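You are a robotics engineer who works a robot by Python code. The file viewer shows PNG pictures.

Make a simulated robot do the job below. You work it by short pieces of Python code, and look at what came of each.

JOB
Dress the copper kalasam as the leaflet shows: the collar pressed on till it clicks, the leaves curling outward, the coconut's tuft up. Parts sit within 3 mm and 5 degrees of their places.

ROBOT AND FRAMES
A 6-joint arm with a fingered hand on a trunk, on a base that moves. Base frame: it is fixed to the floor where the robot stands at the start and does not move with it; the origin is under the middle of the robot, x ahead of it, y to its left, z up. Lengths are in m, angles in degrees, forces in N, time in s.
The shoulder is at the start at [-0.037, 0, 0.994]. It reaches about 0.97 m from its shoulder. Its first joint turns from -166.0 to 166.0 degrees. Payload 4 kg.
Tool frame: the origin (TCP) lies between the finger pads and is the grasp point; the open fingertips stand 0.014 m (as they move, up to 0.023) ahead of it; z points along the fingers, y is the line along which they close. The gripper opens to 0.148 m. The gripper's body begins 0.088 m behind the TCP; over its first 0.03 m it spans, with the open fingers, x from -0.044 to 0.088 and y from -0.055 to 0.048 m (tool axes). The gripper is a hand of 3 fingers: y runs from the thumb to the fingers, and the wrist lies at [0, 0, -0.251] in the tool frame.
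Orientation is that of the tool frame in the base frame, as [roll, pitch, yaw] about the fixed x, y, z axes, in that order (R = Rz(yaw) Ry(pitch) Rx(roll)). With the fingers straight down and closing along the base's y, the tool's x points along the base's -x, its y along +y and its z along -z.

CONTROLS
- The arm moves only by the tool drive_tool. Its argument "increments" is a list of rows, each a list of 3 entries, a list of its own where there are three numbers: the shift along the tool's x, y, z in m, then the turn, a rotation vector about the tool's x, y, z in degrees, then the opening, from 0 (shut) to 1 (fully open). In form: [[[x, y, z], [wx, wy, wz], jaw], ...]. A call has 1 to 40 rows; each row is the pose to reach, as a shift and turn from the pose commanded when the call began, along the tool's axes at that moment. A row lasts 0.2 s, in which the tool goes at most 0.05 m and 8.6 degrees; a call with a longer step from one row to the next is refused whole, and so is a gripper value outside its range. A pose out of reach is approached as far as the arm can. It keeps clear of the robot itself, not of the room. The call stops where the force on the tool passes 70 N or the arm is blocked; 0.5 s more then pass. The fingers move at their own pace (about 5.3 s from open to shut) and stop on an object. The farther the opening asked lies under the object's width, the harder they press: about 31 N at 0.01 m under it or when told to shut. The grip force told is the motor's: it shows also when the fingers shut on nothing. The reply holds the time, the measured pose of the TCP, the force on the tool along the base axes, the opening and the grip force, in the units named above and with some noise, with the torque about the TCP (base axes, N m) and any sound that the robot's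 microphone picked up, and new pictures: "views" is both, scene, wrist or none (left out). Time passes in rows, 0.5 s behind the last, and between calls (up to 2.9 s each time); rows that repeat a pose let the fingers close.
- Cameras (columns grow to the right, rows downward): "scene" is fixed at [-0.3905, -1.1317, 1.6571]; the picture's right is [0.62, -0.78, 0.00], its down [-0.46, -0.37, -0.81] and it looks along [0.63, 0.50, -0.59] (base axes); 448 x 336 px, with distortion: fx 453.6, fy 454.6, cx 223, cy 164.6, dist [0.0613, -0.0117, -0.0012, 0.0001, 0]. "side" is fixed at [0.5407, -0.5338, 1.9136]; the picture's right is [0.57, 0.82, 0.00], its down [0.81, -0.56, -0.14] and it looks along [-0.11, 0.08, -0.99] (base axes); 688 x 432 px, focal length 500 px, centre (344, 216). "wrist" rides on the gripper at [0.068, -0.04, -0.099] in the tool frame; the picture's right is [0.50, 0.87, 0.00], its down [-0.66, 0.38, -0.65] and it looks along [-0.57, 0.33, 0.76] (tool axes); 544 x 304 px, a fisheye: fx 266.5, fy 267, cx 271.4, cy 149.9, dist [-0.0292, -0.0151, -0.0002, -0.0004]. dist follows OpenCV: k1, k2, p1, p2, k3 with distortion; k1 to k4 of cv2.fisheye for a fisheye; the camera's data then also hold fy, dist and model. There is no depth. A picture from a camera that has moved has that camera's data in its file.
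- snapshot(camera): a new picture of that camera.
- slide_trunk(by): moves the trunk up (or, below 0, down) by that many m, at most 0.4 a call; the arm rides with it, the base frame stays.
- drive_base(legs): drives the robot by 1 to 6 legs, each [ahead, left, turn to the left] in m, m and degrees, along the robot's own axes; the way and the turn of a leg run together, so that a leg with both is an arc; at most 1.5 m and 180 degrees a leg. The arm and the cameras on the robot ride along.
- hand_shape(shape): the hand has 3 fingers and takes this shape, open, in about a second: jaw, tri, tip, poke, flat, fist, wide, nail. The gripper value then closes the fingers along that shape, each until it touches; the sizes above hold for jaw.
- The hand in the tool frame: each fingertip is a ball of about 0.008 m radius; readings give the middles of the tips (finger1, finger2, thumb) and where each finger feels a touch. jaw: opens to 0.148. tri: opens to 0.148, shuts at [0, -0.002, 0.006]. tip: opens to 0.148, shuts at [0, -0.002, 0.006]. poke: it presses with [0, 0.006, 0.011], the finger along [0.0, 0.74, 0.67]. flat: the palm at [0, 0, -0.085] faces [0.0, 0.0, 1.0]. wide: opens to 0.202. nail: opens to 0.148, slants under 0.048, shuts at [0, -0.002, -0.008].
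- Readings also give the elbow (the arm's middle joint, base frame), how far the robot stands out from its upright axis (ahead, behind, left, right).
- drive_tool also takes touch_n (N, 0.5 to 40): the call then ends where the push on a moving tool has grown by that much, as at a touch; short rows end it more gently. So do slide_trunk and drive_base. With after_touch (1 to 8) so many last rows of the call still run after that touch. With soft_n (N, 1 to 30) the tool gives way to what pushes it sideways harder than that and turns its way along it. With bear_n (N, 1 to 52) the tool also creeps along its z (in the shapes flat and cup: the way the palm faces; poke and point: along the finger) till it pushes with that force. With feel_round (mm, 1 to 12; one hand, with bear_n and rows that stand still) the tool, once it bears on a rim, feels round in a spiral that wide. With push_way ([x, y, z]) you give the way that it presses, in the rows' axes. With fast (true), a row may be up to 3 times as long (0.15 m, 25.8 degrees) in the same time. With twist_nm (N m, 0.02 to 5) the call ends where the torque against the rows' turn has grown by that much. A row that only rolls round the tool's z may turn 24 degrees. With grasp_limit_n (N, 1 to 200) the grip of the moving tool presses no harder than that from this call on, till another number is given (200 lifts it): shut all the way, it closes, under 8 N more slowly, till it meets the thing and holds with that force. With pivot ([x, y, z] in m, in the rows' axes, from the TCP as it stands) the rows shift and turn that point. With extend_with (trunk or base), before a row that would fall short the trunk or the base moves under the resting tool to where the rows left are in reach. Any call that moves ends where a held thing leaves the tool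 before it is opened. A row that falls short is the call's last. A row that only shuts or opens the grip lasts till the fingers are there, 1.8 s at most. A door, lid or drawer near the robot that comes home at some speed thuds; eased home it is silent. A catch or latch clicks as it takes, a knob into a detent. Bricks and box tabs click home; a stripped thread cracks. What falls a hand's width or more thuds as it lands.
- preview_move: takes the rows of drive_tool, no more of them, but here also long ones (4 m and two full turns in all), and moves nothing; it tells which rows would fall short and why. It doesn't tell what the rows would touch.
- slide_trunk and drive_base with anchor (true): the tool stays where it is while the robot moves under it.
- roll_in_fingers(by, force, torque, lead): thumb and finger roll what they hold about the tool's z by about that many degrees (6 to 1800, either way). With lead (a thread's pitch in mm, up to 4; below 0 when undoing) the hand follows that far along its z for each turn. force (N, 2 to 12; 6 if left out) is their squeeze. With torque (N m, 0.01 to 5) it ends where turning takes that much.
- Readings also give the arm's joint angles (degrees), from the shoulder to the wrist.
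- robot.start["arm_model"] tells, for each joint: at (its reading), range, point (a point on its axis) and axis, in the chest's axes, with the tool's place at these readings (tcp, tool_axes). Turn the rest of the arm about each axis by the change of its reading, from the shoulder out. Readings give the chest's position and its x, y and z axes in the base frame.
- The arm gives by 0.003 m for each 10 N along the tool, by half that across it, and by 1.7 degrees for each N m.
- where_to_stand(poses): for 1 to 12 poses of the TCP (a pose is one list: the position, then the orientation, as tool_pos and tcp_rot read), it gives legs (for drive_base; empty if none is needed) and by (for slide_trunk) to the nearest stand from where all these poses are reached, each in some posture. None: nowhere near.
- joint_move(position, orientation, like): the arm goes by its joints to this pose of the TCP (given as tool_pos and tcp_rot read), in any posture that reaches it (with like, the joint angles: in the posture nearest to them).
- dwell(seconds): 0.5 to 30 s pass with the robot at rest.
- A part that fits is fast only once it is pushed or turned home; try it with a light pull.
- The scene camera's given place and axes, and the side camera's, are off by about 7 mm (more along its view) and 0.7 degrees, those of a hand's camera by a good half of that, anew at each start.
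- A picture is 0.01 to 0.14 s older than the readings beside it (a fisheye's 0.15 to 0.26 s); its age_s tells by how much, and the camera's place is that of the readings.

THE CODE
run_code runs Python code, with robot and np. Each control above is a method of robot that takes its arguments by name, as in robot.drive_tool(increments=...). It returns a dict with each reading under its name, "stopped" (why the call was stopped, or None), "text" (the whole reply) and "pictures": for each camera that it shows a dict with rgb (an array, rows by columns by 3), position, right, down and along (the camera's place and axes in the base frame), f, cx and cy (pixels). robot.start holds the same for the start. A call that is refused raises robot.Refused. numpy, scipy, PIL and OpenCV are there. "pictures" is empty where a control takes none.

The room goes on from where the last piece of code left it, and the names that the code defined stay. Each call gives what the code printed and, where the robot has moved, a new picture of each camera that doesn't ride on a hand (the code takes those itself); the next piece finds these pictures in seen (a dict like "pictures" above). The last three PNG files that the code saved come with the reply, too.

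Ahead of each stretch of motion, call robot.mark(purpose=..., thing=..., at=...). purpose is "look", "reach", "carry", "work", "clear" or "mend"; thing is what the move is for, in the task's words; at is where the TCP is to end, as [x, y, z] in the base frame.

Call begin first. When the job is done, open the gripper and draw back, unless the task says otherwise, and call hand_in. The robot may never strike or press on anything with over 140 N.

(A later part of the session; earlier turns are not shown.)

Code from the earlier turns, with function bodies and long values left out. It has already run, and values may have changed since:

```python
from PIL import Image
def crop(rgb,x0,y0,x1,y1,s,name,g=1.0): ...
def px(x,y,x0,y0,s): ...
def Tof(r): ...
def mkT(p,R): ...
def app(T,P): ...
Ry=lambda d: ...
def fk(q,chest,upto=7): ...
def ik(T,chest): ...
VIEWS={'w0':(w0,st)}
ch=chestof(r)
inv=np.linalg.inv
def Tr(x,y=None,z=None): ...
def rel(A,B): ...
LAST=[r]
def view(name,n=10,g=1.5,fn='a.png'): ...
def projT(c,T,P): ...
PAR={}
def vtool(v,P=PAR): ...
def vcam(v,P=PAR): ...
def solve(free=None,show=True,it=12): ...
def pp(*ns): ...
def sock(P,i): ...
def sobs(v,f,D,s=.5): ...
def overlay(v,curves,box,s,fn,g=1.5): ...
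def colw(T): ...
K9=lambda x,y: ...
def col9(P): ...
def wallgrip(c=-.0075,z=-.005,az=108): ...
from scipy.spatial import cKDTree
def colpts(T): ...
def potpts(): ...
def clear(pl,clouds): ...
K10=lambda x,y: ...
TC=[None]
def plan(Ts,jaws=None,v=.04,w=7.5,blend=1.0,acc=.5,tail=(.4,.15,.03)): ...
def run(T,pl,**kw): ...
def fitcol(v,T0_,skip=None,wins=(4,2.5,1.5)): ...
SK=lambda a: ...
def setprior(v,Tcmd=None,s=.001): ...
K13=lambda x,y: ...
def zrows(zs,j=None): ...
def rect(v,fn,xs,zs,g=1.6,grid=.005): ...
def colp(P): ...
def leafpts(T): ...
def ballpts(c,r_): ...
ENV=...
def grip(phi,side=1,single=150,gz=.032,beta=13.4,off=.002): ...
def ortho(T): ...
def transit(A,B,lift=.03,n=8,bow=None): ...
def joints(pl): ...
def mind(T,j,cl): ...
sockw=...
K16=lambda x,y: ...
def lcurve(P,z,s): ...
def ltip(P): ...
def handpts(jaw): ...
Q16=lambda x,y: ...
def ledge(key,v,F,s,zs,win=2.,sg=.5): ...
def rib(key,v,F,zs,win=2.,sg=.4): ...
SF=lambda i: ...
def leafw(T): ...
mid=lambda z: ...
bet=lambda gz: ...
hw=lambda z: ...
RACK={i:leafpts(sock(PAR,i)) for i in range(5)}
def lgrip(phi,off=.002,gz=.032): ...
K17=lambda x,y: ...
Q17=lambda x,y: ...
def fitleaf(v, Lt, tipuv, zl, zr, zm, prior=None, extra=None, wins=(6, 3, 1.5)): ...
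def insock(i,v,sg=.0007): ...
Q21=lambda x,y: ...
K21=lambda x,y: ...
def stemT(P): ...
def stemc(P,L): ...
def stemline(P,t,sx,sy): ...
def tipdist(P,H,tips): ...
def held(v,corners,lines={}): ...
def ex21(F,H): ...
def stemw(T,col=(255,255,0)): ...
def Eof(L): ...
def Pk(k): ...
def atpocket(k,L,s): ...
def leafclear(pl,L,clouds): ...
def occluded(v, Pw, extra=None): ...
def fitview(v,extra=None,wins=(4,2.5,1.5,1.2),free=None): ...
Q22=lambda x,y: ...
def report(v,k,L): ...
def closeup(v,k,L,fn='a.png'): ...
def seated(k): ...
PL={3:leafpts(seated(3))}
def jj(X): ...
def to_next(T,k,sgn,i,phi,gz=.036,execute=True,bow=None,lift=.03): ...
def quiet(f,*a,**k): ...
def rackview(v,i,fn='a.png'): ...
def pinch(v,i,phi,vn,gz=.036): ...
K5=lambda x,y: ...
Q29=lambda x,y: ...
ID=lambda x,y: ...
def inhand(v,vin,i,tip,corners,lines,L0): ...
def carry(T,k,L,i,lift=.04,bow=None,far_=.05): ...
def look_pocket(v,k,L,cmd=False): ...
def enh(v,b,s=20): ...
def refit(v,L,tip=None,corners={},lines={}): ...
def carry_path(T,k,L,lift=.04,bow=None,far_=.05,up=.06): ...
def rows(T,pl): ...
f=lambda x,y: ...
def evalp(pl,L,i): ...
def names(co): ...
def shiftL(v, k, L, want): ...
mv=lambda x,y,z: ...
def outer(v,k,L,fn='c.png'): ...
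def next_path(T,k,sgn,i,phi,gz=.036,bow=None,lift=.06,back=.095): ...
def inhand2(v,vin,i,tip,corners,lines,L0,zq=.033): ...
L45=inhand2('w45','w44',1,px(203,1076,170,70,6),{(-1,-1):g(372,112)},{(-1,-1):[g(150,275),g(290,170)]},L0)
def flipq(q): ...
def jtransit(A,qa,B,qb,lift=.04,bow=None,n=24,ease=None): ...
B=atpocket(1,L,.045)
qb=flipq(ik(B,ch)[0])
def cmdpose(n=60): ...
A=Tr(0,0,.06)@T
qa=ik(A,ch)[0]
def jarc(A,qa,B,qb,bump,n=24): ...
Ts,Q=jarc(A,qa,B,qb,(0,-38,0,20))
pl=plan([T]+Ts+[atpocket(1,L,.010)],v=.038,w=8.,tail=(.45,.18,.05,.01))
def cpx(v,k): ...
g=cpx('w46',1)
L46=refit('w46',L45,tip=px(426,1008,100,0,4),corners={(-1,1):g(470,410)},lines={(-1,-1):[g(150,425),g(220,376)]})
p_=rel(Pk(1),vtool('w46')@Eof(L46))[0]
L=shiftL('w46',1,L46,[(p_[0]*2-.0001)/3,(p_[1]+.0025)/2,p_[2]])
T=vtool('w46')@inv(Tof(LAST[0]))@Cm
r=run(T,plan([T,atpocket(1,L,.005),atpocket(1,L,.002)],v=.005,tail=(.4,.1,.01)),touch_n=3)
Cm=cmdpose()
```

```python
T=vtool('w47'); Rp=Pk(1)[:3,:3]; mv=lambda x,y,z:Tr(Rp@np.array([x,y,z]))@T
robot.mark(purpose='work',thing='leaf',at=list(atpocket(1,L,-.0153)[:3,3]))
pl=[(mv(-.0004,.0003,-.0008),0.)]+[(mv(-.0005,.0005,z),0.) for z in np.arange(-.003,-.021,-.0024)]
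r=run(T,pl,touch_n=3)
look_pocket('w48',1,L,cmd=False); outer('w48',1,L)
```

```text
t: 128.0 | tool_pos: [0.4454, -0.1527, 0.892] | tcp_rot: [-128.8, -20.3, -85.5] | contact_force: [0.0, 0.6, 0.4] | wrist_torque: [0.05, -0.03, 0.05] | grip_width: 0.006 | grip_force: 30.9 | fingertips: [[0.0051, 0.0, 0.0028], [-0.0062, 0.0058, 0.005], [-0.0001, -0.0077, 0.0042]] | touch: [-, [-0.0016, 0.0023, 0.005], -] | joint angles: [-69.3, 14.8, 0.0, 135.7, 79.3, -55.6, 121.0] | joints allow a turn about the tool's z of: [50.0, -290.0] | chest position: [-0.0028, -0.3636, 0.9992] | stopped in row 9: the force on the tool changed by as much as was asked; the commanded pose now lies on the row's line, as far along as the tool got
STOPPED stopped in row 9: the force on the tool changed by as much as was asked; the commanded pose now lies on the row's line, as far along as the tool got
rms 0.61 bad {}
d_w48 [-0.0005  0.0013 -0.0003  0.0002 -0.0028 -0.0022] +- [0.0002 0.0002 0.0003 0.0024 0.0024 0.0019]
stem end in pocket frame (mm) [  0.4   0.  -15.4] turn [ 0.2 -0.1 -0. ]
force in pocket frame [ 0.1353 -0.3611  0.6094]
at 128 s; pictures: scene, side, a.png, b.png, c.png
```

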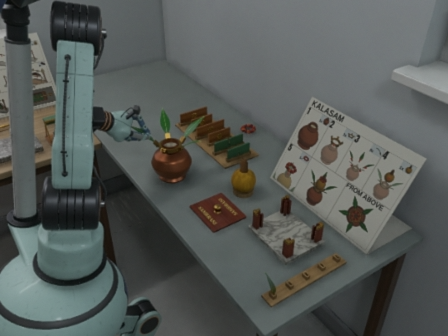

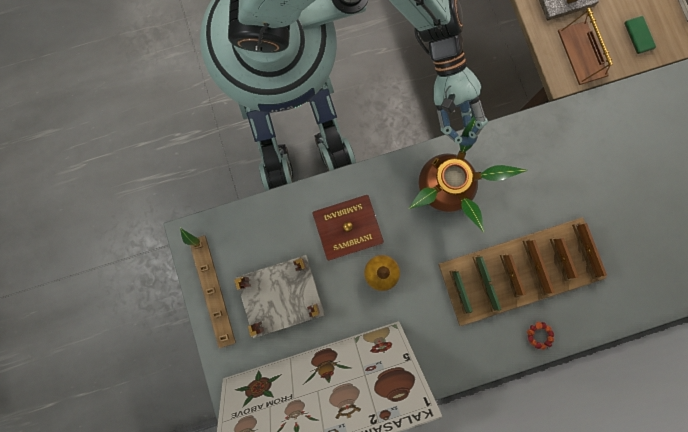

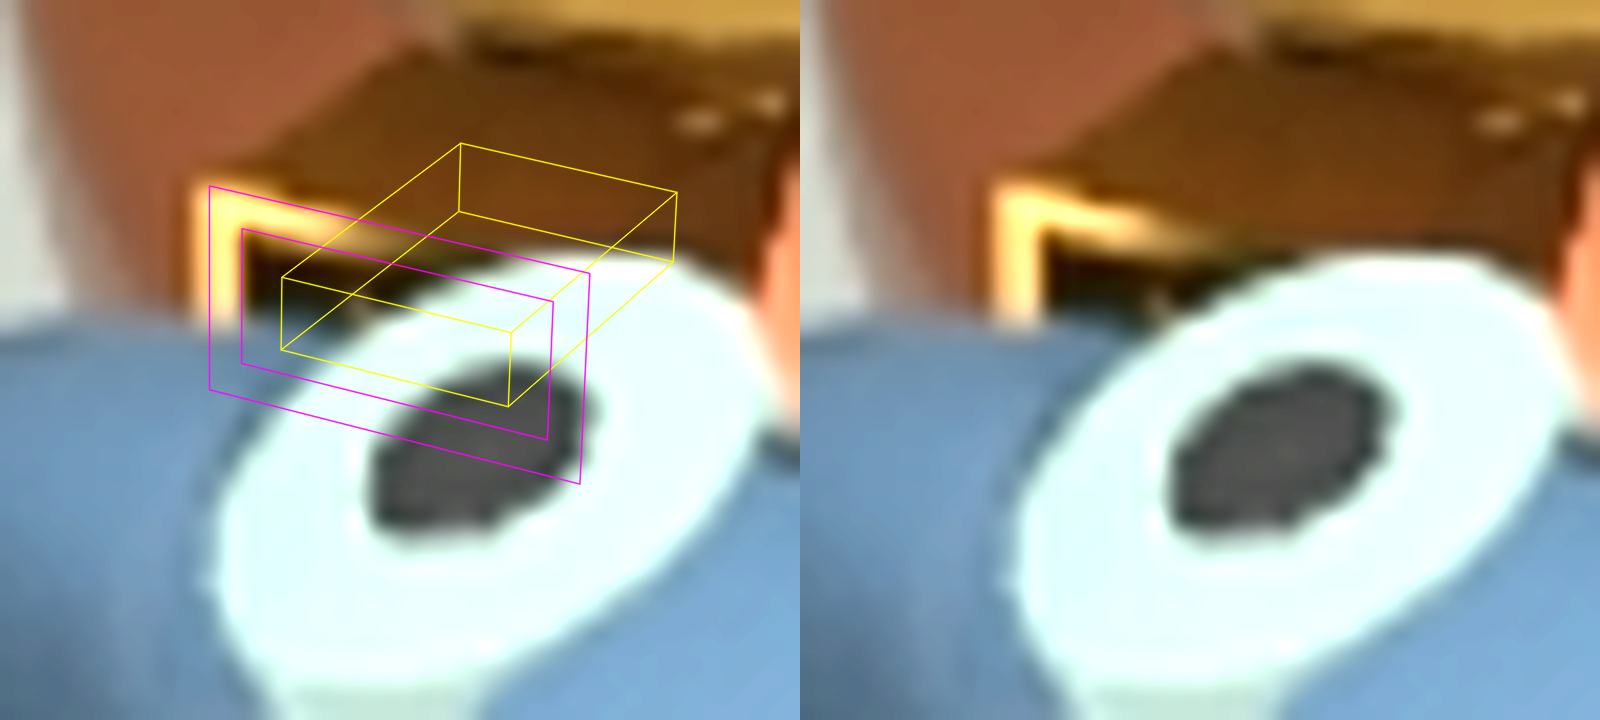

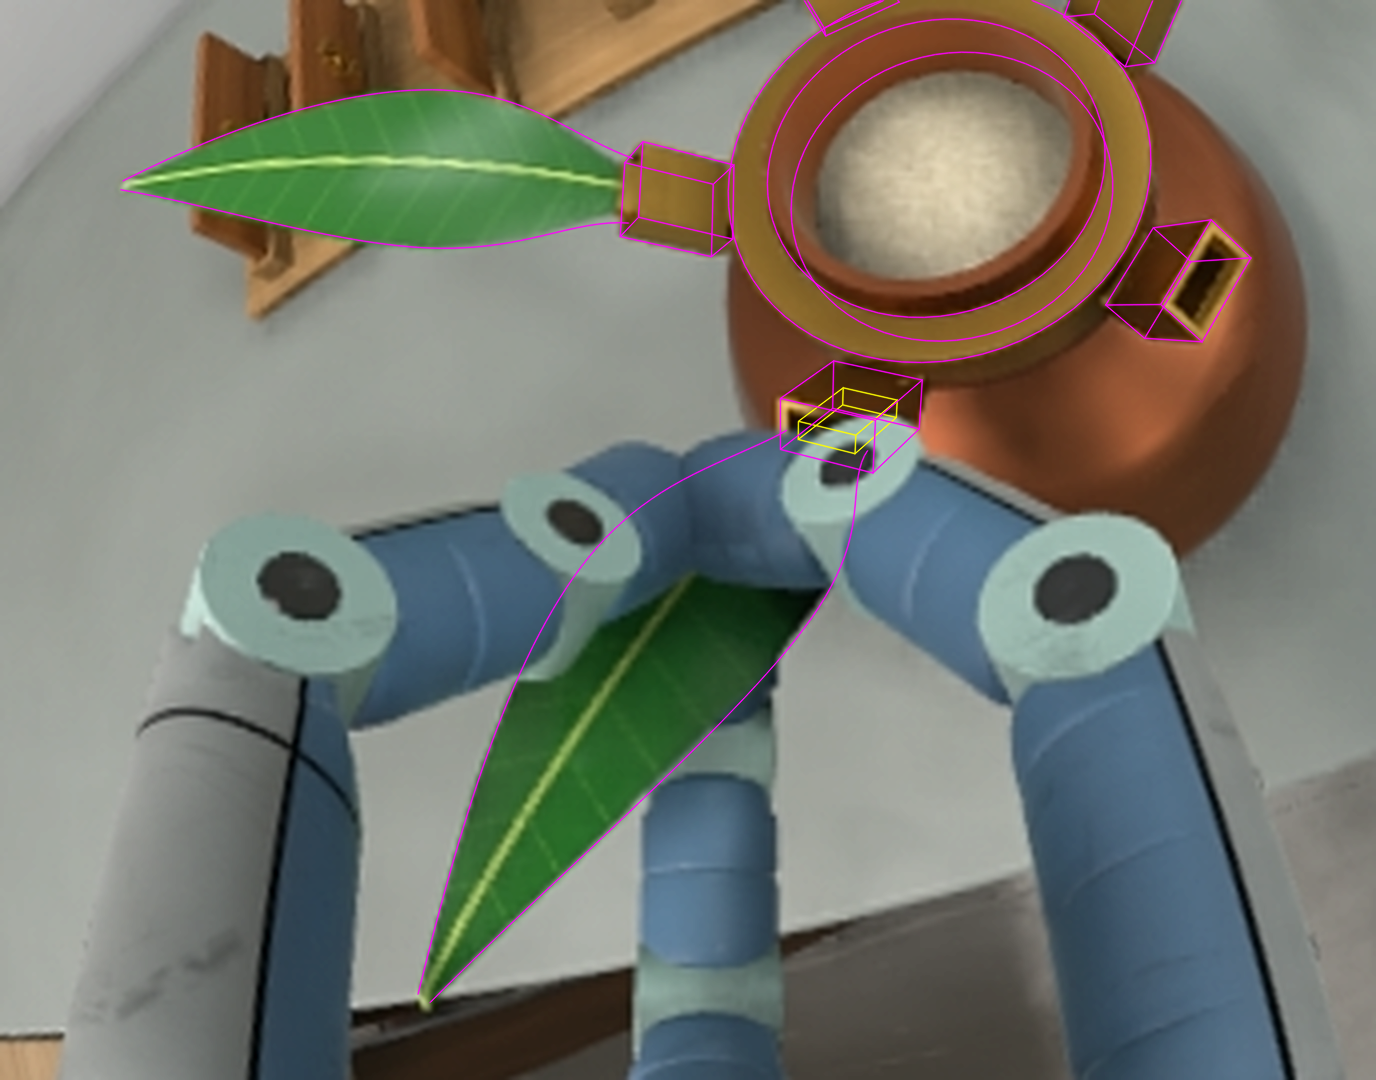

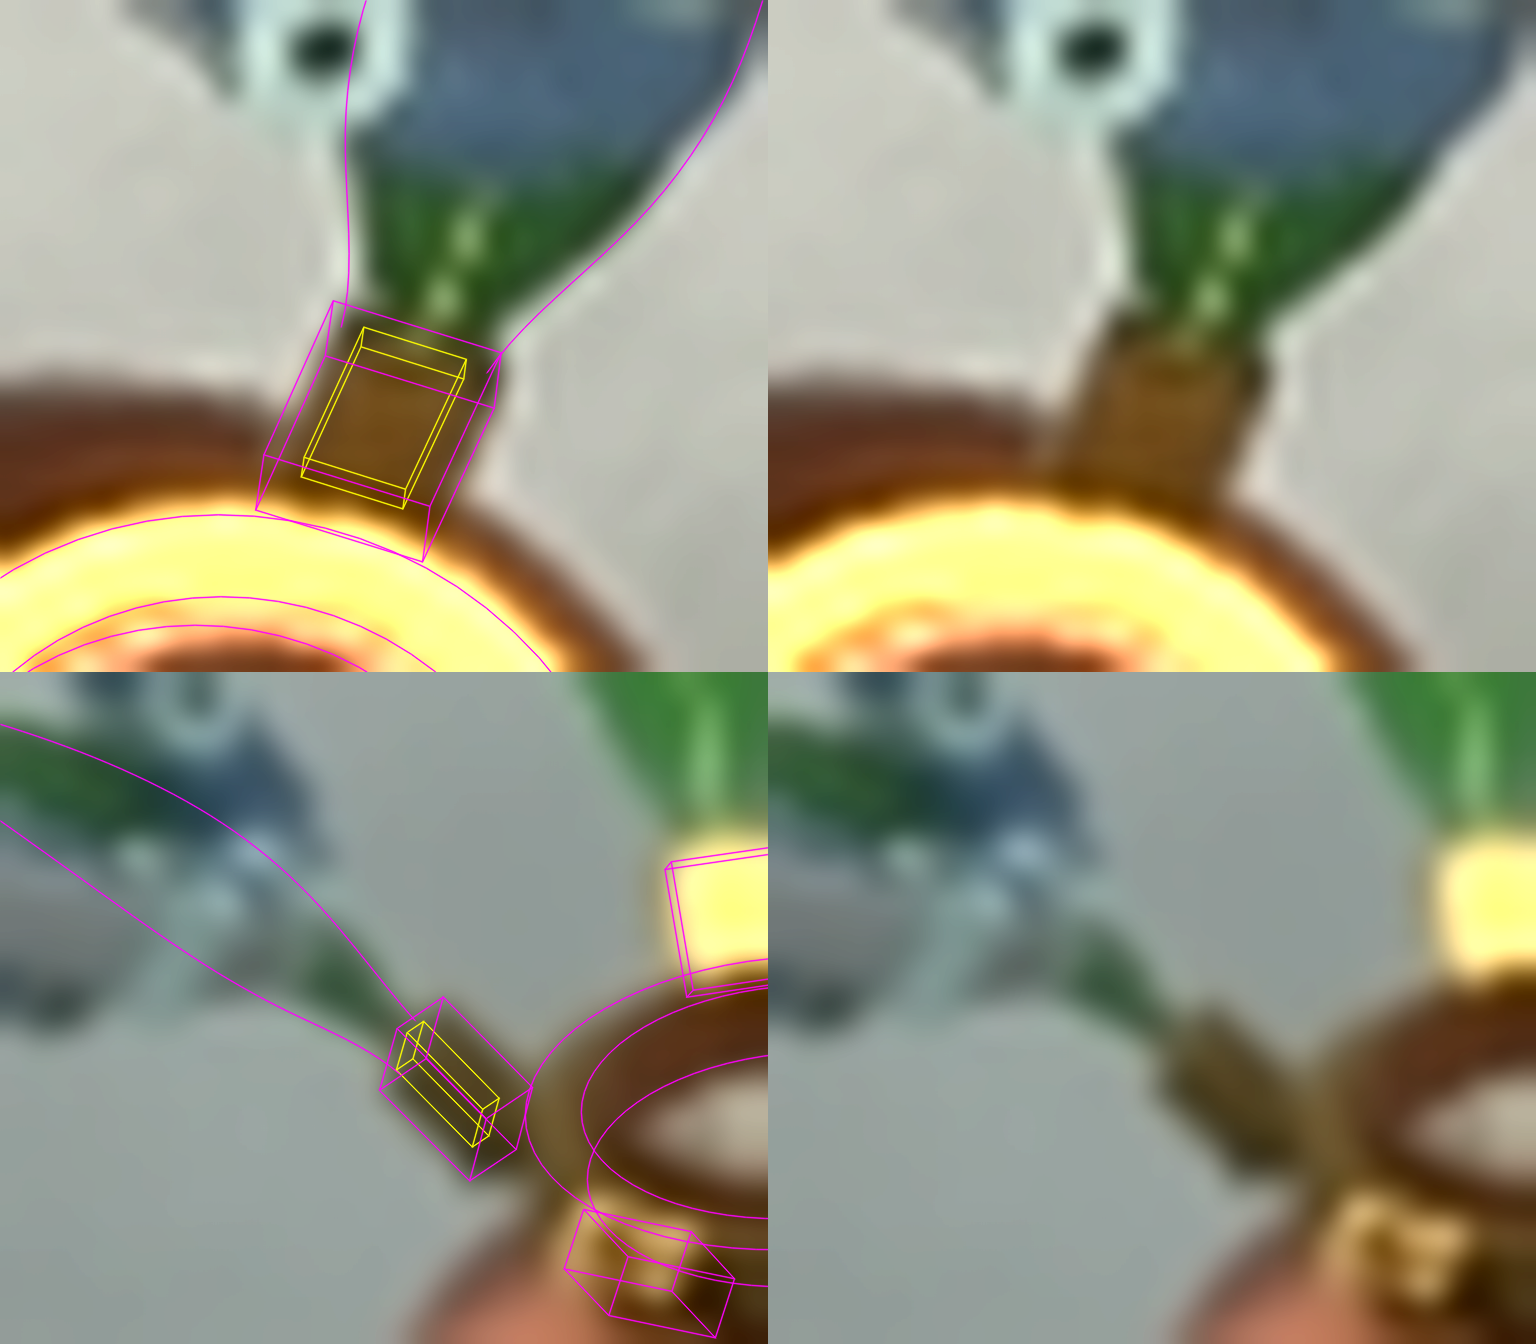

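```python
T=vtool('w48'); PL[1]=leafpts(seated(1)); L4=L
robot.mark(purpose='clear',thing='leaf',at=list((T@Tr(0,0,-.065))[:3,3]))
r=run(T,[(T,.17),(T,.17)])
view('w49',12,fn=None); setprior('w49',T,.001); fitview('w49',np.concatenate(list(PL.values())))
overlay('w49',sum([leafw(seated(m)) for m in PL],[])+colw(colp(PAR)),(100,0,444,270),4,'b.png')
T=cmdpose(); print(rel(T,vtool('w49')))
Gp_=Tr(mid(.036),0,.036)
for phi in (-45,-40,-35,38,42,45):
    G_=sock(PAR,0)@lgrip(phi,.003,.036); print(phi,'rack',ik(G_,ch)[0].round(0),flipq(ik(G_,ch)[0])[4:].round(0))
    for tilt in (-3,3,9):
        Lx=inv(lgrip(phi,.003,.036))@Gp_@mkT([0,0,0],Ry(tilt))@inv(Gp_)
        print('    tilt',tilt,ik(atpocket(2,Lx,-.0153),ch)[0].round(0),ik(atpocket(2,Lx,.02),ch)[0].round(0),ik(atpocket(2,Lx,-.0153)@Tr(0,0,-.065),ch)[0].round(0)[3])
```

```text
t: 129.2 | tool_pos: [0.4455, -0.1529, 0.8919] | tcp_rot: [-128.8, -20.3, -85.5] | contact_force: [0.3, -0.5, -0.1] | mean force: [-0.28, 0.58, 0.48] | wrist_torque: [0.0, 0.03, 0.01] | grip_width: 0.0255 | grip_force: 0.1 | fingertips: [[0.0168, 0.0099, 0.006], [-0.0177, 0.0116, 0.006], [0.0009, -0.0199, 0.0062]] | joint angles: [-69.3, 14.8, 0.0, 135.7, 79.3, -55.6, 120.9] | joints allow a turn about the tool's z of: [50.0, -290.0] | chest position: [-0.0027, -0.3636, 0.9993]
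rms 0.64 bad {}
d_w49 [-0.0005  0.0014 -0.0003  0.0001 -0.0019 -0.0021] +- [0.0001 0.0002 0.0003 0.0018 0.0017 0.0015]
n 38 rms 0.28 cmd-reading (tool axes) [0.64 0.89 0.77] [ 0.11 -0.16  0.  ] tips [[17.1, 9.9, 6.0], [-18.0, 11.0, 6.1], [-0.1, -20.0, 6.1]]
(array([-0.0003,  0.0007, -0.0014]), array([-0.1434,  0.1295, -0.1276]))
-45 rack [  20.   20.    0.  138. -116.   38. -141.] [ 64. -38.  39.]
    tilt -3 [ -71.   21.    0.  138.  -90.   75. -106.] [ -74.   15.    0.  141.  -86.   76. -109.] 138.0
    tilt 3 [ -70.   19.    0.  136.  -86.   72. -115.] [ -73.   13.    0.  139.  -83.   74. -118.] 136.0
    tilt 9 [ -70.   18.    0.  134.  -82.   70. -125.] [ -73.   12.    0.  137.  -78.   72. -128.] 133.0
-40 rack [  23.   18.    0.  138. -118.   31. -143.] [ 62. -31.  37.]
    tilt -3 [ -70.   18.    0.  142.  -95.   71. -105.] [ -74.   12.    0.  144.  -91.   72. -109.] 142.0
    tilt 3 [ -69.   16.    0.  139.  -90.   68. -115.] [ -73.   10.    0.  142.  -86.   69. -119.] 139.0
    tilt 9 [ -69.   14.    0.  137.  -85.   65. -125.] [ -72.    8.    0.  139.  -81.   67. -128.] 136.0
-35 rack [  27.   16.    0.  137. -119.   23. -145.] [ 61. -23.  35.]
    tilt -3 [ -69.   14.    0.  145. -100.   67. -104.] [ -72.    8.    0.  147.  -95.   68. -108.] 146.0
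    tilt 3 [ -68.   12.    0.  142.  -94.   63. -114.] [ -71.    6.    0.  145.  -90.   64. -119.] 143.0
    tilt 9 [ -67.   11.    0.  139.  -88.   60. -125.] [ -70.    5.    0.  142.  -83.   62. -129.] 139.0
38 rack [56. 40.  0. 94. 40. 75. 33.] [-140.  -75. -147.]
    tilt -3 [ -6.   9.   0. 143.  95.  58. -17.] [ -3.   2.   0. 146.  90.  59. -12.] 144.0
    tilt 3 [ -7.   7.   0. 141.  89.  54.  -6.] [ -5.   0.   0. 143.  84.  56.  -0.] 141.0
    tilt 9 [ -9.   6.   0. 138.  82.  51.   6.] [ -7.  -1.   0. 140.  77.  53.  11.] 138.0
42 rack [57. 43.  0. 91. 40. 80. 33.] [-140.  -80. -147.]
    tilt -3 [ -4.  11.   0. 140.  90.  61. -15.] [ -2.   5.   0. 143.  86.  63. -10.] 141.0
    tilt 3 [ -6.  10.   0. 138.  85.  58.  -4.] [ -4.   3.   0. 141.  81.  60.   0.] 138.0
    tilt 9 [ -7.   9.   0. 136.  79.  56.   7.] [ -5.   2.   0. 138.  75.  58.  11.] 135.0
45 rack [57. 45.  0. 88. 40. 83. 33.] [-140.  -83. -147.]
    tilt -3 [ -4.  13.   0. 138.  87.  64. -13.] [ -1.   7.   0. 141.  84.  65. -10.] 138.0
    tilt 3 [ -5.  12.   0. 136.  82.  61.  -3.] [ -3.   5.   0. 139.  79.  63.   0.] 136.0
    tilt 9 [ -6.  11.   0. 134.  77.  59.   7.] [ -4.   4.   0. 137.  74.  61.  11.] 133.0
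at 129 s; pictures: scene, side, b.png
```

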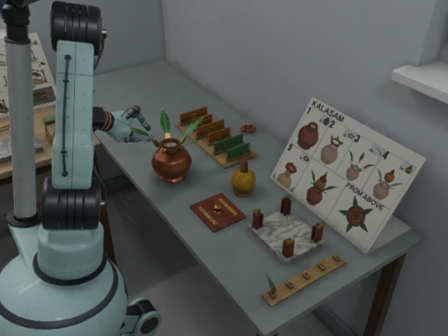

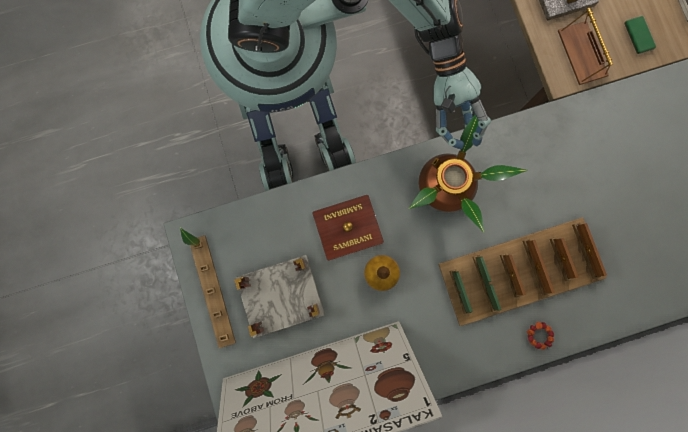

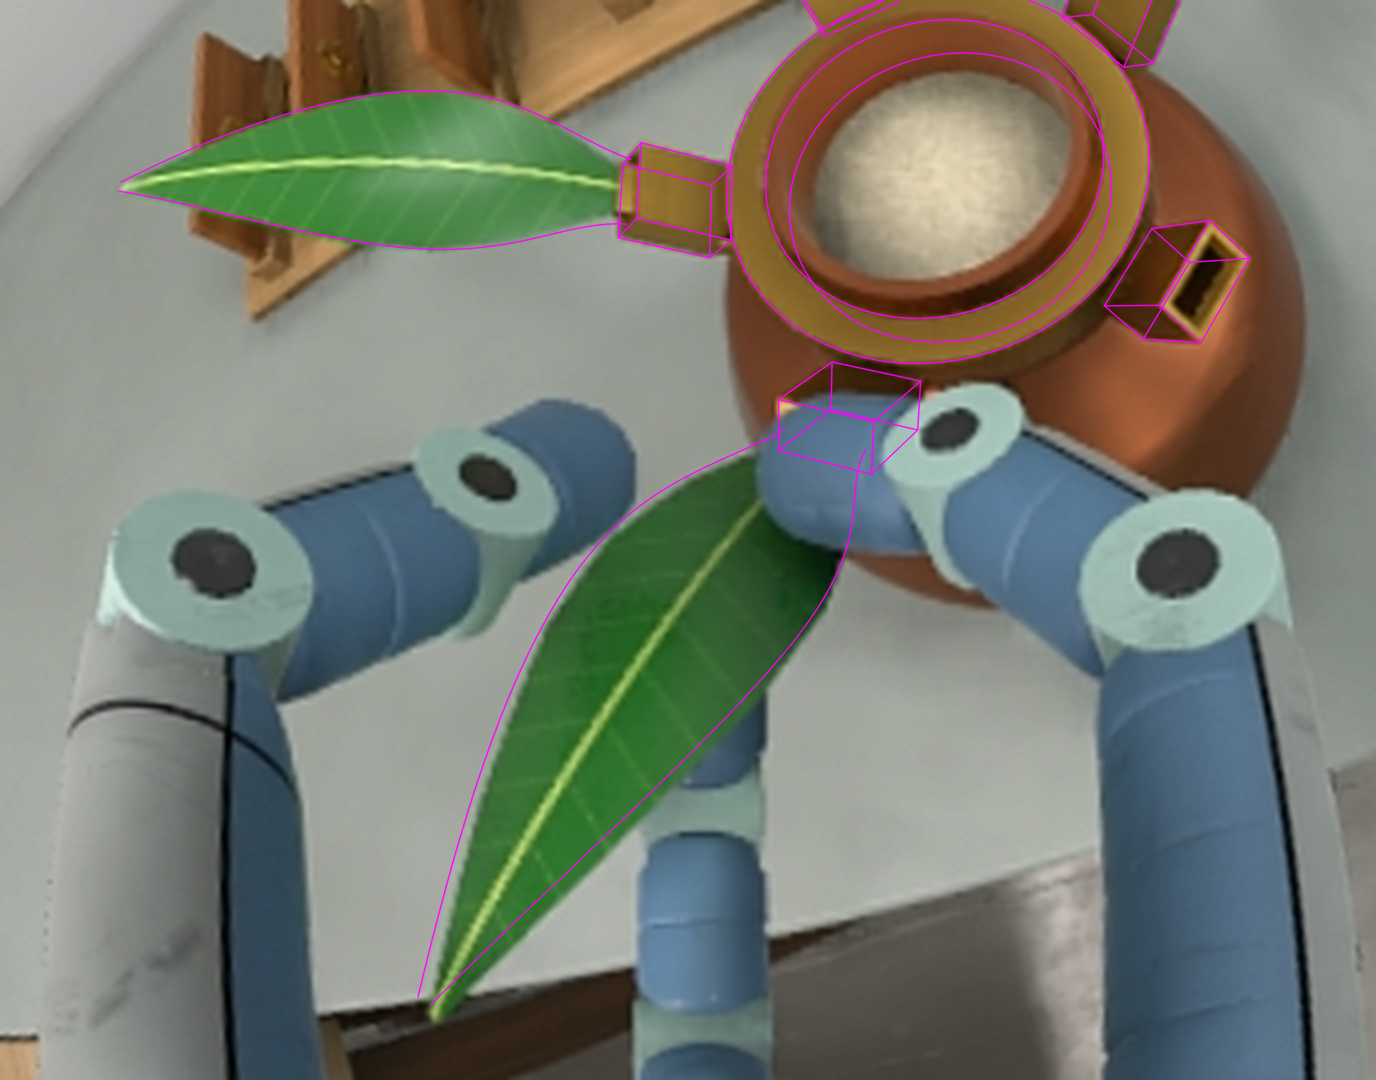

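```python
phi=-42; k=1
side=Pk(k)[:3,1]; Gl=sock(PAR,0)@lgrip(phi,.004,.036)
Tv=T
def retreat(T,k,sgn,dx=.002):
    side=sgn*Pk(k)[:3,1]; ex_=Pk(k)[:3,0]
    return [Tr(side*.009+ex_*dx)@T@Tr(0,0,-.03),Tr(side*.02+ex_*dx+[0,0,.015])@T@Tr(0,0,-.065)]
o1,o2=retreat(T,1,1,.003)
dense=plan([T,o1,o2],[.17]*3,v=.006,tail=()); clear(dense,{'own':PL[1]})
B=Gl@Tr(0,0,-.085); qa=flipq(ik(o2,ch)[0]); qb=flipq(ik(B,ch)[0]); print(qa.round(0),qb.round(0))
allc=lambda i:{'placed':np.concatenate(list(PL.values())),'posts':ENV['posts'],'coco':ENV['coco'],'pot':ENV['pot'],**({'rack':np.concatenate([RACK[m] for m in range(i+1)])} if i>=0 else {})}
for bump in ((0,-10,0,0),(0,-16,0,0),(0,-22,0,2)):
    Ts,Q=jarc(o2,qa,B,qb,bump); Ts=[T,o1]+Ts+[Gl@Tr(0,0,-.035)]
    pl=plan(Ts,[.17]*len(Ts),v=.038,w=8.,acc=.35,tail=(.45,.18,.05,.01)); print(bump,len(pl),[x[:3,3].round(2).tolist() for x in Ts[2::4]]); clear(pl,allc(0))
    print(robot.preview_move(increments=rows(T,pl+[(Gl,.17),(Tr(0,0,.07)@Gl,.17)]))['text'].split('\n')[0])
clear([(Gl,.17)],allc(0)); hp_,rad_=handpts(.17); print((app(Gl,hp_)[:,2]-rad_).min())
```

```text
own [2, 3, 4, 6, 8, 9, 10, 11, 12, 15, 18, 22, 26, 31, 35, 40]
[-81.   5.   0. 141.  93. -62. 115.] [ 14.   5.   0. 143.  84. -35.  21.]
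(0, -10, 0, 0) 25 [[0.38, -0.15, 0.94], [0.42, -0.25, 0.95], [0.45, -0.35, 0.95], [0.44, -0.45, 0.94], [0.41, -0.55, 0.92], [0.36, -0.63, 0.89], [0.27, -0.7, 0.85]]
placed [3, 7, 23, 37, 46, 61, 59, 42, 36, 44, 66, 83, 107, 135, 154, 176, 193, 204, 219, 235, 248, 252, 255, 255, 255]
posts [386, 393, 402, 393, 364, 334, 304, 274, 245, 215, 188, 158, 131, 110, 98, 92, 92, 91, 84, 91, 85, 78, 75, 74, 74]
coco [279, 292, 312, 306, 274, 240, 208, 180, 157, 137, 121, 115, 121, 134, 144, 162, 187, 217, 242, 264, 270, 268, 267, 267, 267]
pot [23, 44, 77, 85, 71, 59, 61, 73, 94, 118, 146, 175, 192, 209, 229, 245, 257, 272, 288, 304, 316, 320, 322, 323, 323]
rack [565, 563, 562, 551, 528, 503, 477, 451, 425, 397, 367, 336, 304, 272, 235, 197, 159, 122, 87, 55, 24, 13, 10, 10, 10]
every row is in reach
(0, -16, 0, 0) 26 [[0.38, -0.15, 0.94], [0.43, -0.25, 0.97], [0.45, -0.35, 0.98], [0.45, -0.45, 0.98], [0.42, -0.55, 0.96], [0.36, -0.63, 0.91], [0.27, -0.7, 0.85]]
placed [3, 7, 22, 38, 48, 65, 76, 62, 55, 58, 77, 104, 126, 143, 163, 178, 195, 208, 215, 225, 237, 248, 252, 255, 255, 255]
posts [386, 392, 402, 396, 371, 344, 319, 295, 271, 247, 224, 197, 172, 149, 132, 121, 114, 111, 95, 87, 92, 85, 78, 75, 74, 74]
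coco [279, 292, 312, 309, 280, 250, 222, 199, 179, 163, 149, 144, 145, 151, 162, 168, 181, 201, 226, 249, 266, 270, 268, 267, 267, 267]
pot [23, 44, 76, 88, 80, 73, 79, 89, 109, 129, 154, 179, 207, 226, 239, 254, 265, 273, 283, 294, 306, 316, 321, 322, 323, 323]
rack [565, 563, 563, 553, 533, 511, 488, 464, 440, 415, 390, 362, 332, 302, 267, 230, 192, 155, 119, 84, 54, 23, 13, 10, 10, 10]
every row is in reach
(0, -22, 0, 2) 26 [[0.38, -0.15, 0.94], [0.42, -0.26, 0.98], [0.44, -0.36, 1.0], [0.43, -0.46, 1.01], [0.41, -0.55, 0.98], [0.36, -0.63, 0.92], [0.27, -0.7, 0.85]]
placed [3, 7, 23, 39, 53, 73, 88, 78, 75, 81, 98, 122, 150, 165, 181, 195, 207, 220, 222, 229, 238, 248, 252, 255, 255, 255]
posts [386, 393, 402, 396, 372, 348, 325, 303, 283, 262, 243, 218, 195, 173, 156, 142, 133, 125, 103, 91, 93, 85, 78, 75, 74, 74]
coco [279, 292, 312, 309, 282, 255, 231, 211, 196, 183, 173, 170, 174, 179, 187, 189, 196, 211, 232, 252, 267, 270, 268, 267, 267, 267]
pot [23, 44, 77, 90, 86, 84, 93, 106, 128, 150, 174, 199, 225, 250, 260, 270, 279, 283, 289, 298, 307, 316, 321, 322, 323, 323]
rack [565, 563, 563, 553, 532, 510, 487, 464, 440, 416, 392, 364, 335, 305, 270, 232, 195, 157, 120, 85, 54, 23, 13, 10, 10, 10]
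every row is in reach
placed [268]
posts [66]
coco [267]
pot [334]
rack [7]
0.7702458259341504
at 129 s; pictures: scene, side
```

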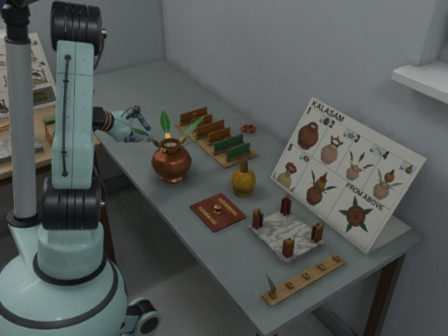

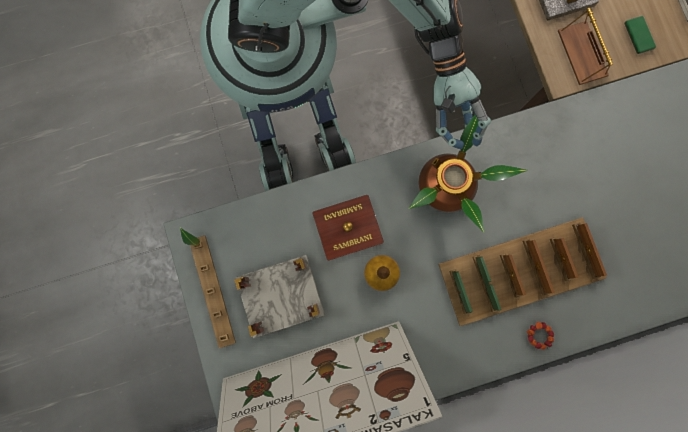

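```python
best=None
for dx in (-.002,0,.003,.006):
    o1,o2=retreat(T,1,1,dx); dense=plan([T,o1,o2],[.17]*3,v=.006,tail=()); hp_,rad_=handpts(.17); tr_=cKDTree(PL[1])
    c_=np.array([(tr_.query(app(x,hp_))[0]-rad_).min() for x,_ in dense]); print(dx,(c_*1e3).round(1))
    sc=np.minimum(c_,.007).sum()
    if best is None or sc>best[0]: best=(sc,dx)
o1,o2=retreat(T,1,1,best[1]); qa=flipq(ik(o2,ch)[0])
Ts,Q=jarc(o2,qa,B,qb,(0,-16,0,0)); Ts=[T,o1]+Ts+[Gl@Tr(0,0,-.035)]
pl=plan(Ts,[.17]*len(Ts),v=.038,w=8.,acc=.35,tail=(.45,.18,.05,.01))
robot.mark(purpose='reach',thing='leaf',at=list(Gl[:3,3]))
r=run(T,pl)
rackview('w50',0); Cm=cmdpose()
```

```text
-0.002 [ 2.7  3.5  5.3  7.   6.   5.2  5.8  7.3  9.8 13.2 17.1 21.3 25.8 30.3 35.  39.8]
0 [ 2.6  3.1  4.7  7.   7.3  6.8  7.4  8.7 10.8 13.9 17.5 21.6 25.9 30.4 35.  39.7]
0.003 [ 2.5  2.5  3.7  5.9  8.5  8.9  9.6 10.8 12.5 15.1 18.4 22.2 26.2 30.6 35.1 39.7]
0.006 [ 2.3  2.   2.8  4.8  6.6  6.6  6.9  8.5 11.5 15.3 19.4 22.9 26.8 31.  35.3 39.9]
t: 134.7 | tool_pos: [0.2744, -0.736, 0.8179] | tcp_rot: [149.0, -32.9, -43.6] | contact_force: [0.8, -0.6, 0.1] | wrist_torque: [0.01, -0.03, 0.01] | grip_width: 0.0251 | grip_force: 0.0 | fingertips: [[0.0168, 0.0099, 0.006], [-0.0175, 0.0101, 0.0057], [0.0009, -0.0199, 0.0062]] | joint angles: [19.2, 13.0, 0.0, 140.6, 70.5, -33.4, 32.1] | joints allow a turn about the tool's z of: [140.0, -200.0] | chest position: [-0.0028, -0.3637, 0.9993]
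[ 0.0013 -0.0002 -0.0007]
rms 0.73 bad {}
rms 0.8 bad {}
d_w50 [-0.0005 -0.0006 -0.0011  0.0003 -0.0008 -0.0003] +- [0.0004 0.0004 0.0006 0.0019 0.0017 0.0019]
n 44 rms 0.29 cmd-reading (tool axes) [-1.46  0.64  0.63] [-0.19 -0.1  -0.05] tips [[17.0, 10.0, 5.9], [-17.0, 10.1, 5.9], [0.1, -20.0, 5.9]]
at 135 s; pictures: scene, side, a.png
```

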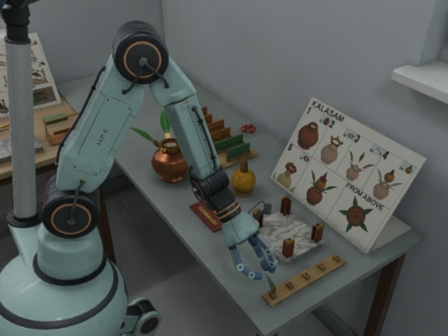

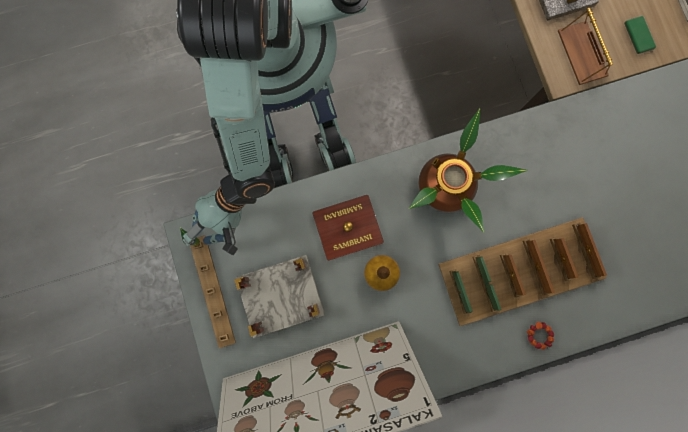

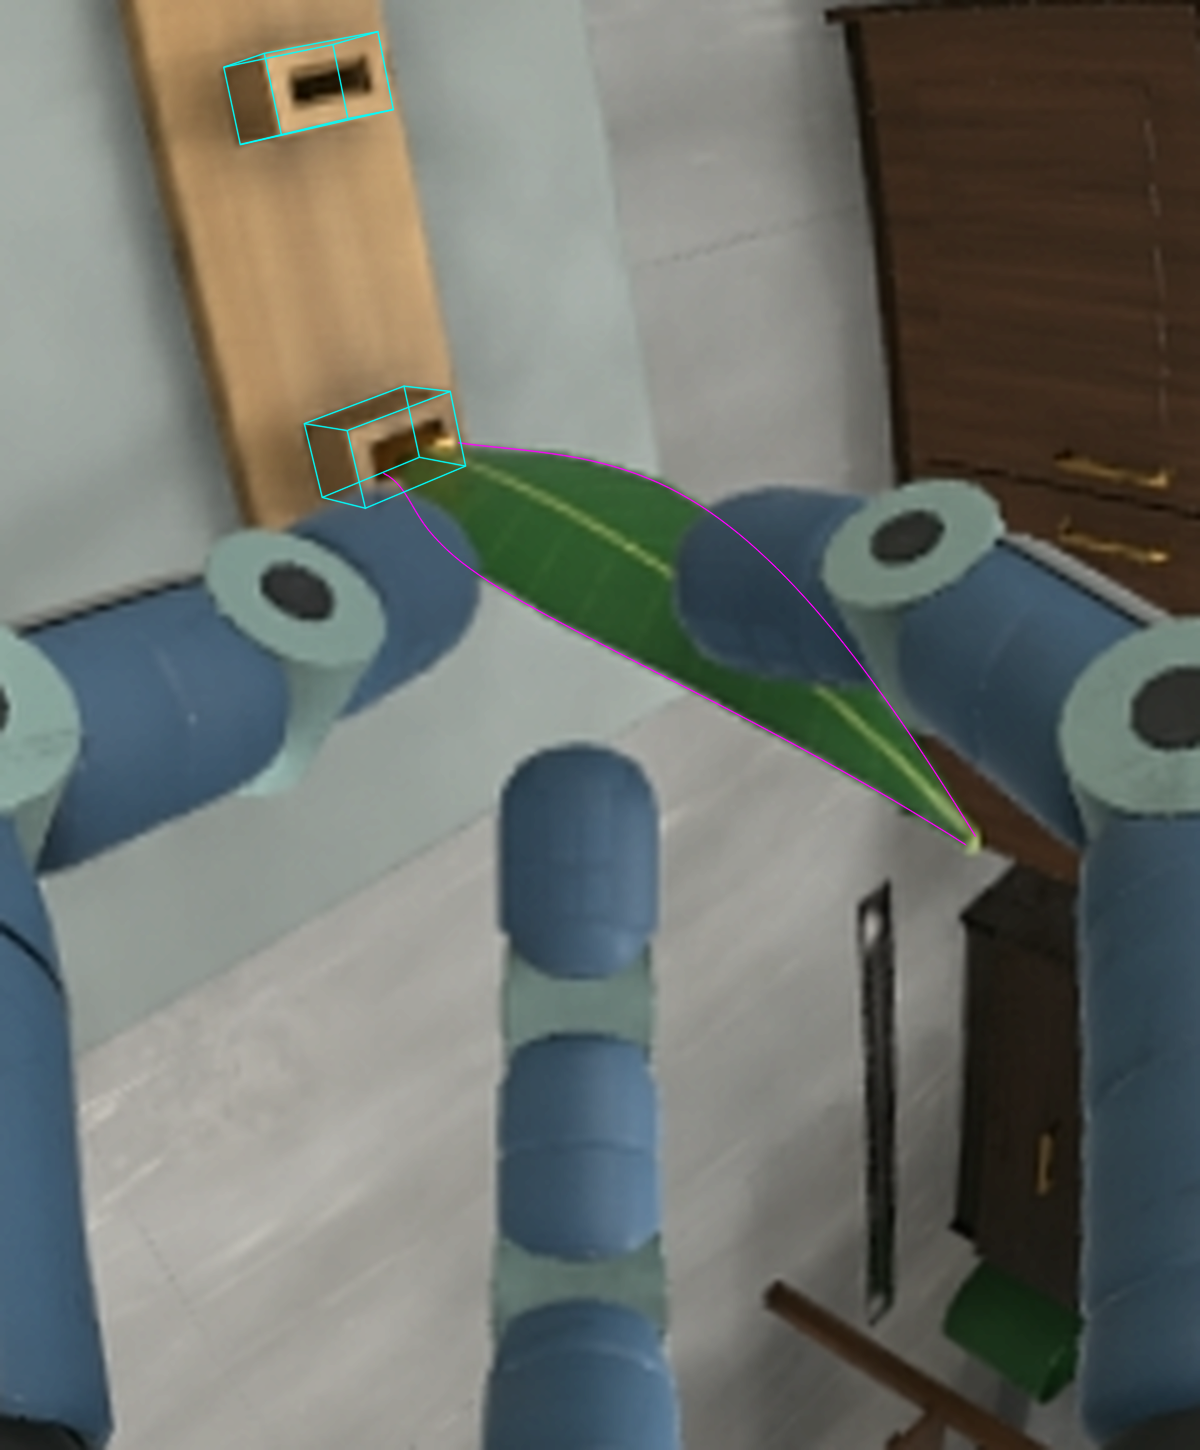

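```python
def Teff(v,Cm,w=.6): return vtool(v)@Tr(rel(Tof(VIEWS[v][1]),Cm)[0]*w)
T=Teff('w50',Cm); G_=sock(PAR,0)@lgrip(-42,.003,.036)
robot.mark(purpose='reach',thing='leaf',at=list(G_[:3,3]))
pl=plan([T,sock(PAR,0)@lgrip(-42,.0042,.036)@Tr(0,0,-.012),G_],[.17]*3,v=.012,tail=(.4,.1)); clear(pl,{'own':RACK[0]})
r=run(T,pl+[(G_,0.),(G_,0.)])
view('w51',12,fn=None); setprior('w51',TC[0],.001)
overlay('w51',leafw(sock(PAR,0))+sockw(0)+sockw(1),(160,0,400,290),5,'a.png')
crop(VIEWS['w51'][0]['rgb'],175,0,275,130,8,'b.png',1.3);
```

```text
own [9, 8, 8, 6, 6, 6]
t: 137.5 | tool_pos: [0.2716, -0.7612, 0.7906] | tcp_rot: [149.0, -32.9, -43.7] | contact_force: [1.6, -0.4, -0.9] | mean force: [0.27, -0.06, 0.2] | wrist_torque: [0.0, 0.04, -0.06] | grip_width: 0.0042 | grip_force: 31.1 | fingertips: [[0.0051, 0.0005, 0.0044], [-0.0066, 0.0037, 0.0047], [0.0006, -0.0086, 0.0037]] | touch: [-, [-0.0028, 0.0022, 0.0051], [-0.0005, -0.0041, 0.0037]] | joint angles: [22.5, 19.1, 0.0, 137.9, 62.0, -33.5, 38.7] | joints allow a turn about the tool's z of: [130.0, -210.0] | chest position: [-0.0027, -0.3637, 0.9993]
at 138 s; pictures: scene, side, a.png, b.png
```

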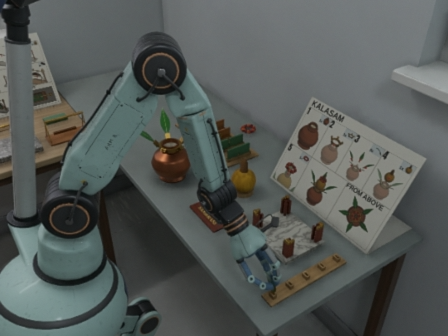

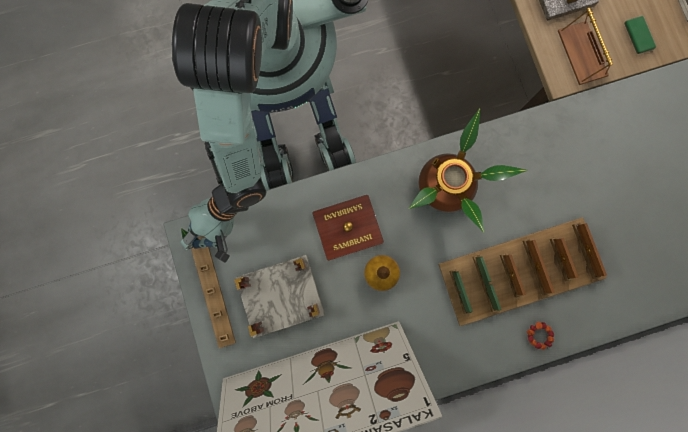

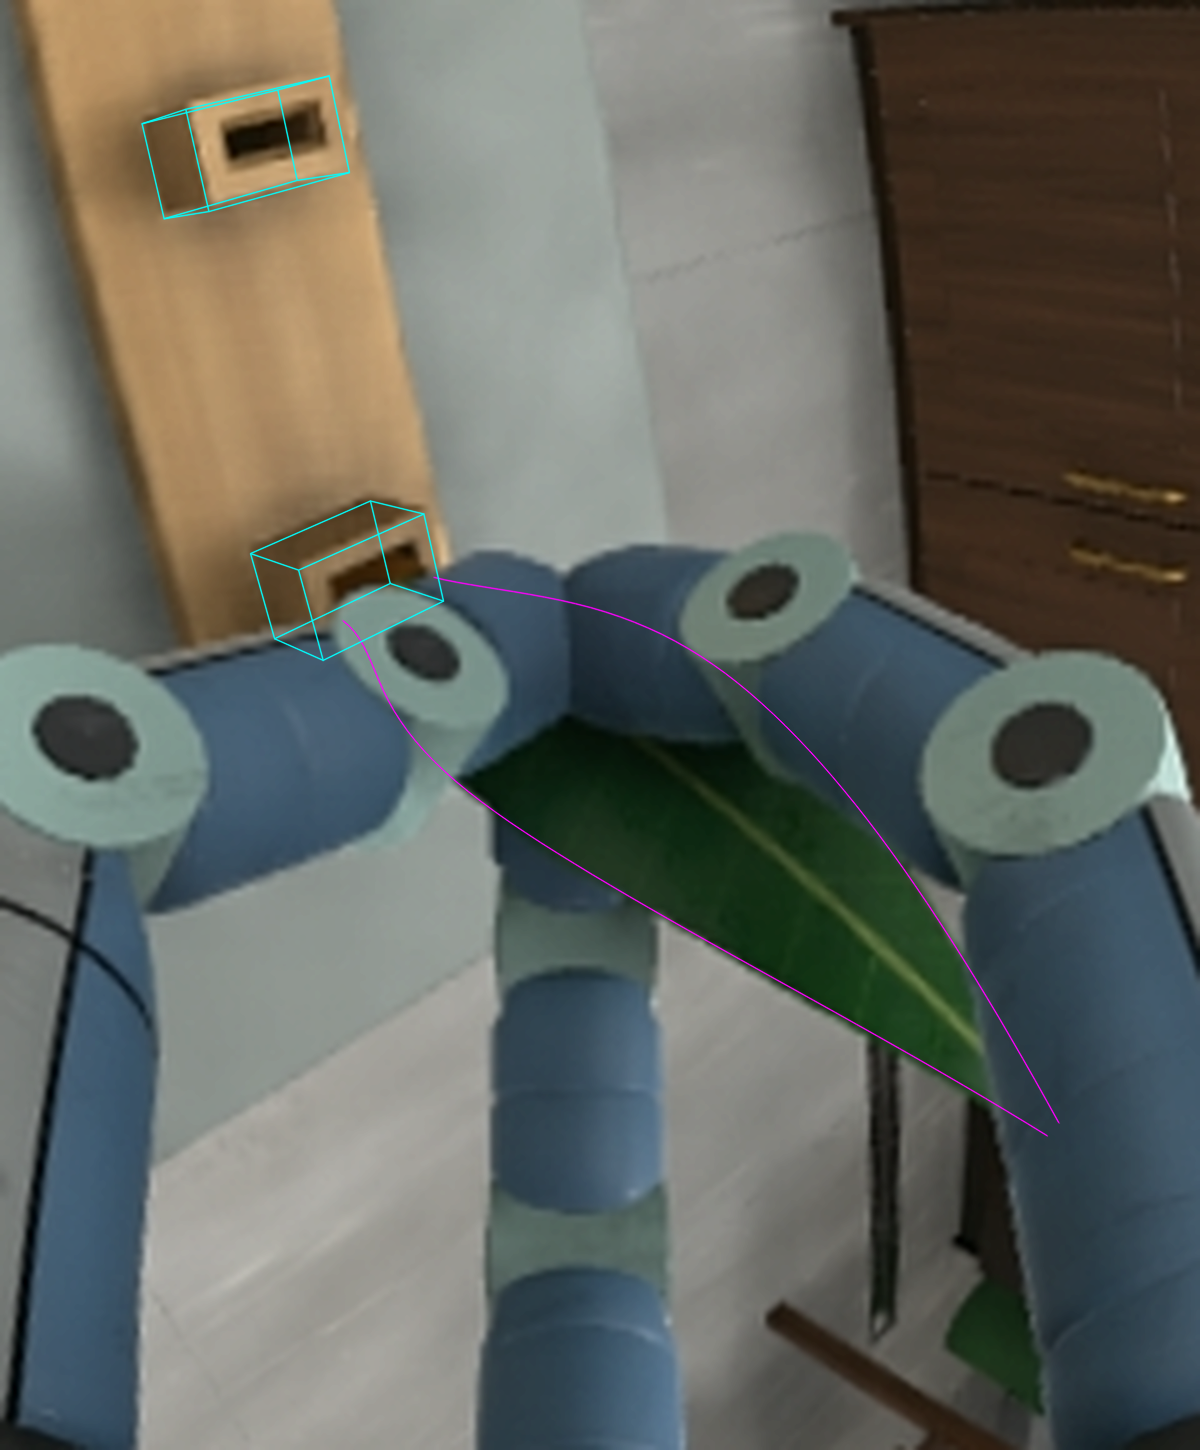

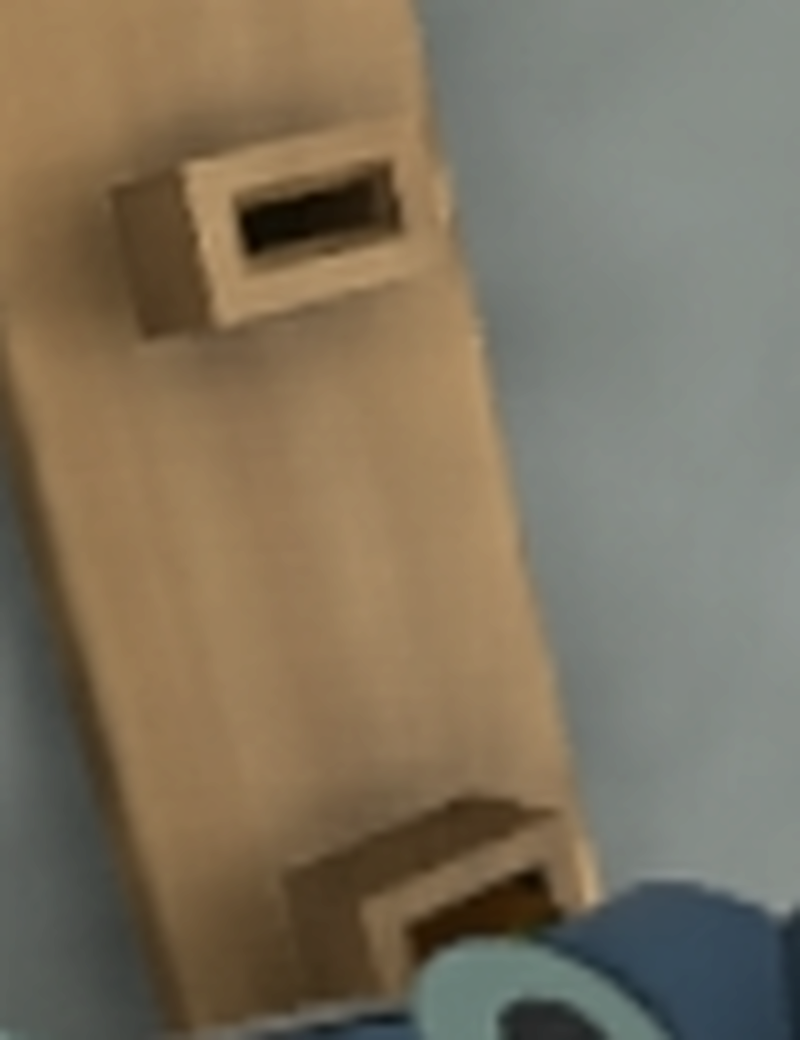

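```python
sobs('w51',lambda x,y:px(x,y,175,0,8),{(1,-1,-1,0):(183,163),(1,1,-1,0):(218,328),(1,-1,-1,1):(110,190),(1,1,-1,1):(145,342),(1,-1,1,0):(412,111),(0,-1,-1,1):(282,877),(0,-1,-1,0):(360,902),(0,-1,1,1):(474,791),(0,-1,1,0):(565,811)})
solve(['d_w51']); pp('d_w51')
T=TC[0]; Lx=inv(lgrip(-42,.003,.036))
robot.mark(purpose='carry',thing='leaf',at=list(atpocket(2,Lx,-.0153)[:3,3]))
r=run(T,plan([T,Tr(0,0,.027)@T],v=.012,acc=.35))
view('w52',14,fn=None); setprior('w52',TC[0],.001)
L0=inv(vtool('w51'))@sock(PAR,0)@mkT([0,0,.0007],Ry(1.5)); Lw=vtool('w52')@L0
overlay('w52',leafw(Lw)+stemw(Lw),(170,70,380,260),6,'a.png')
b_=(208,98,242,124)
Image.fromarray(np.hstack([np.array(overlay('w52',stemw(Lw),b_,24,None,1.5)),np.array(crop(VIEWS['w52'][0]['rgb'],*b_,24,None,1.5))])).save('b.png')
```

```text
rms 0.39 bad {}
d_w51 [-0.0008 -0.0002 -0.001  -0.0001 -0.0001 -0.0001] +- [0.0003 0.0001 0.0005 0.002  0.002  0.0018]
t: 139.0 | tool_pos: [0.272, -0.7619, 0.8173] | tcp_rot: [149.0, -32.9, -43.7] | contact_force: [-0.1, 0.0, 0.1] | wrist_torque: [0.0, 0.0, 0.03] | grip_width: 0.0045 | grip_force: 30.6 | fingertips: [[0.0063, 0.002, 0.0041], [-0.0066, 0.0037, 0.0047], [0.0006, -0.0086, 0.0037]] | touch: [-, [-0.0032, 0.0021, 0.005], -] | joint angles: [23.0, 14.5, 0.0, 138.0, 67.7, -31.4, 31.3] | joints allow a turn about the tool's z of: [140.0, -200.0] | chest position: [-0.0028, -0.3636, 0.9993]
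at 139 s; pictures: scene, side, a.png, b.png
```

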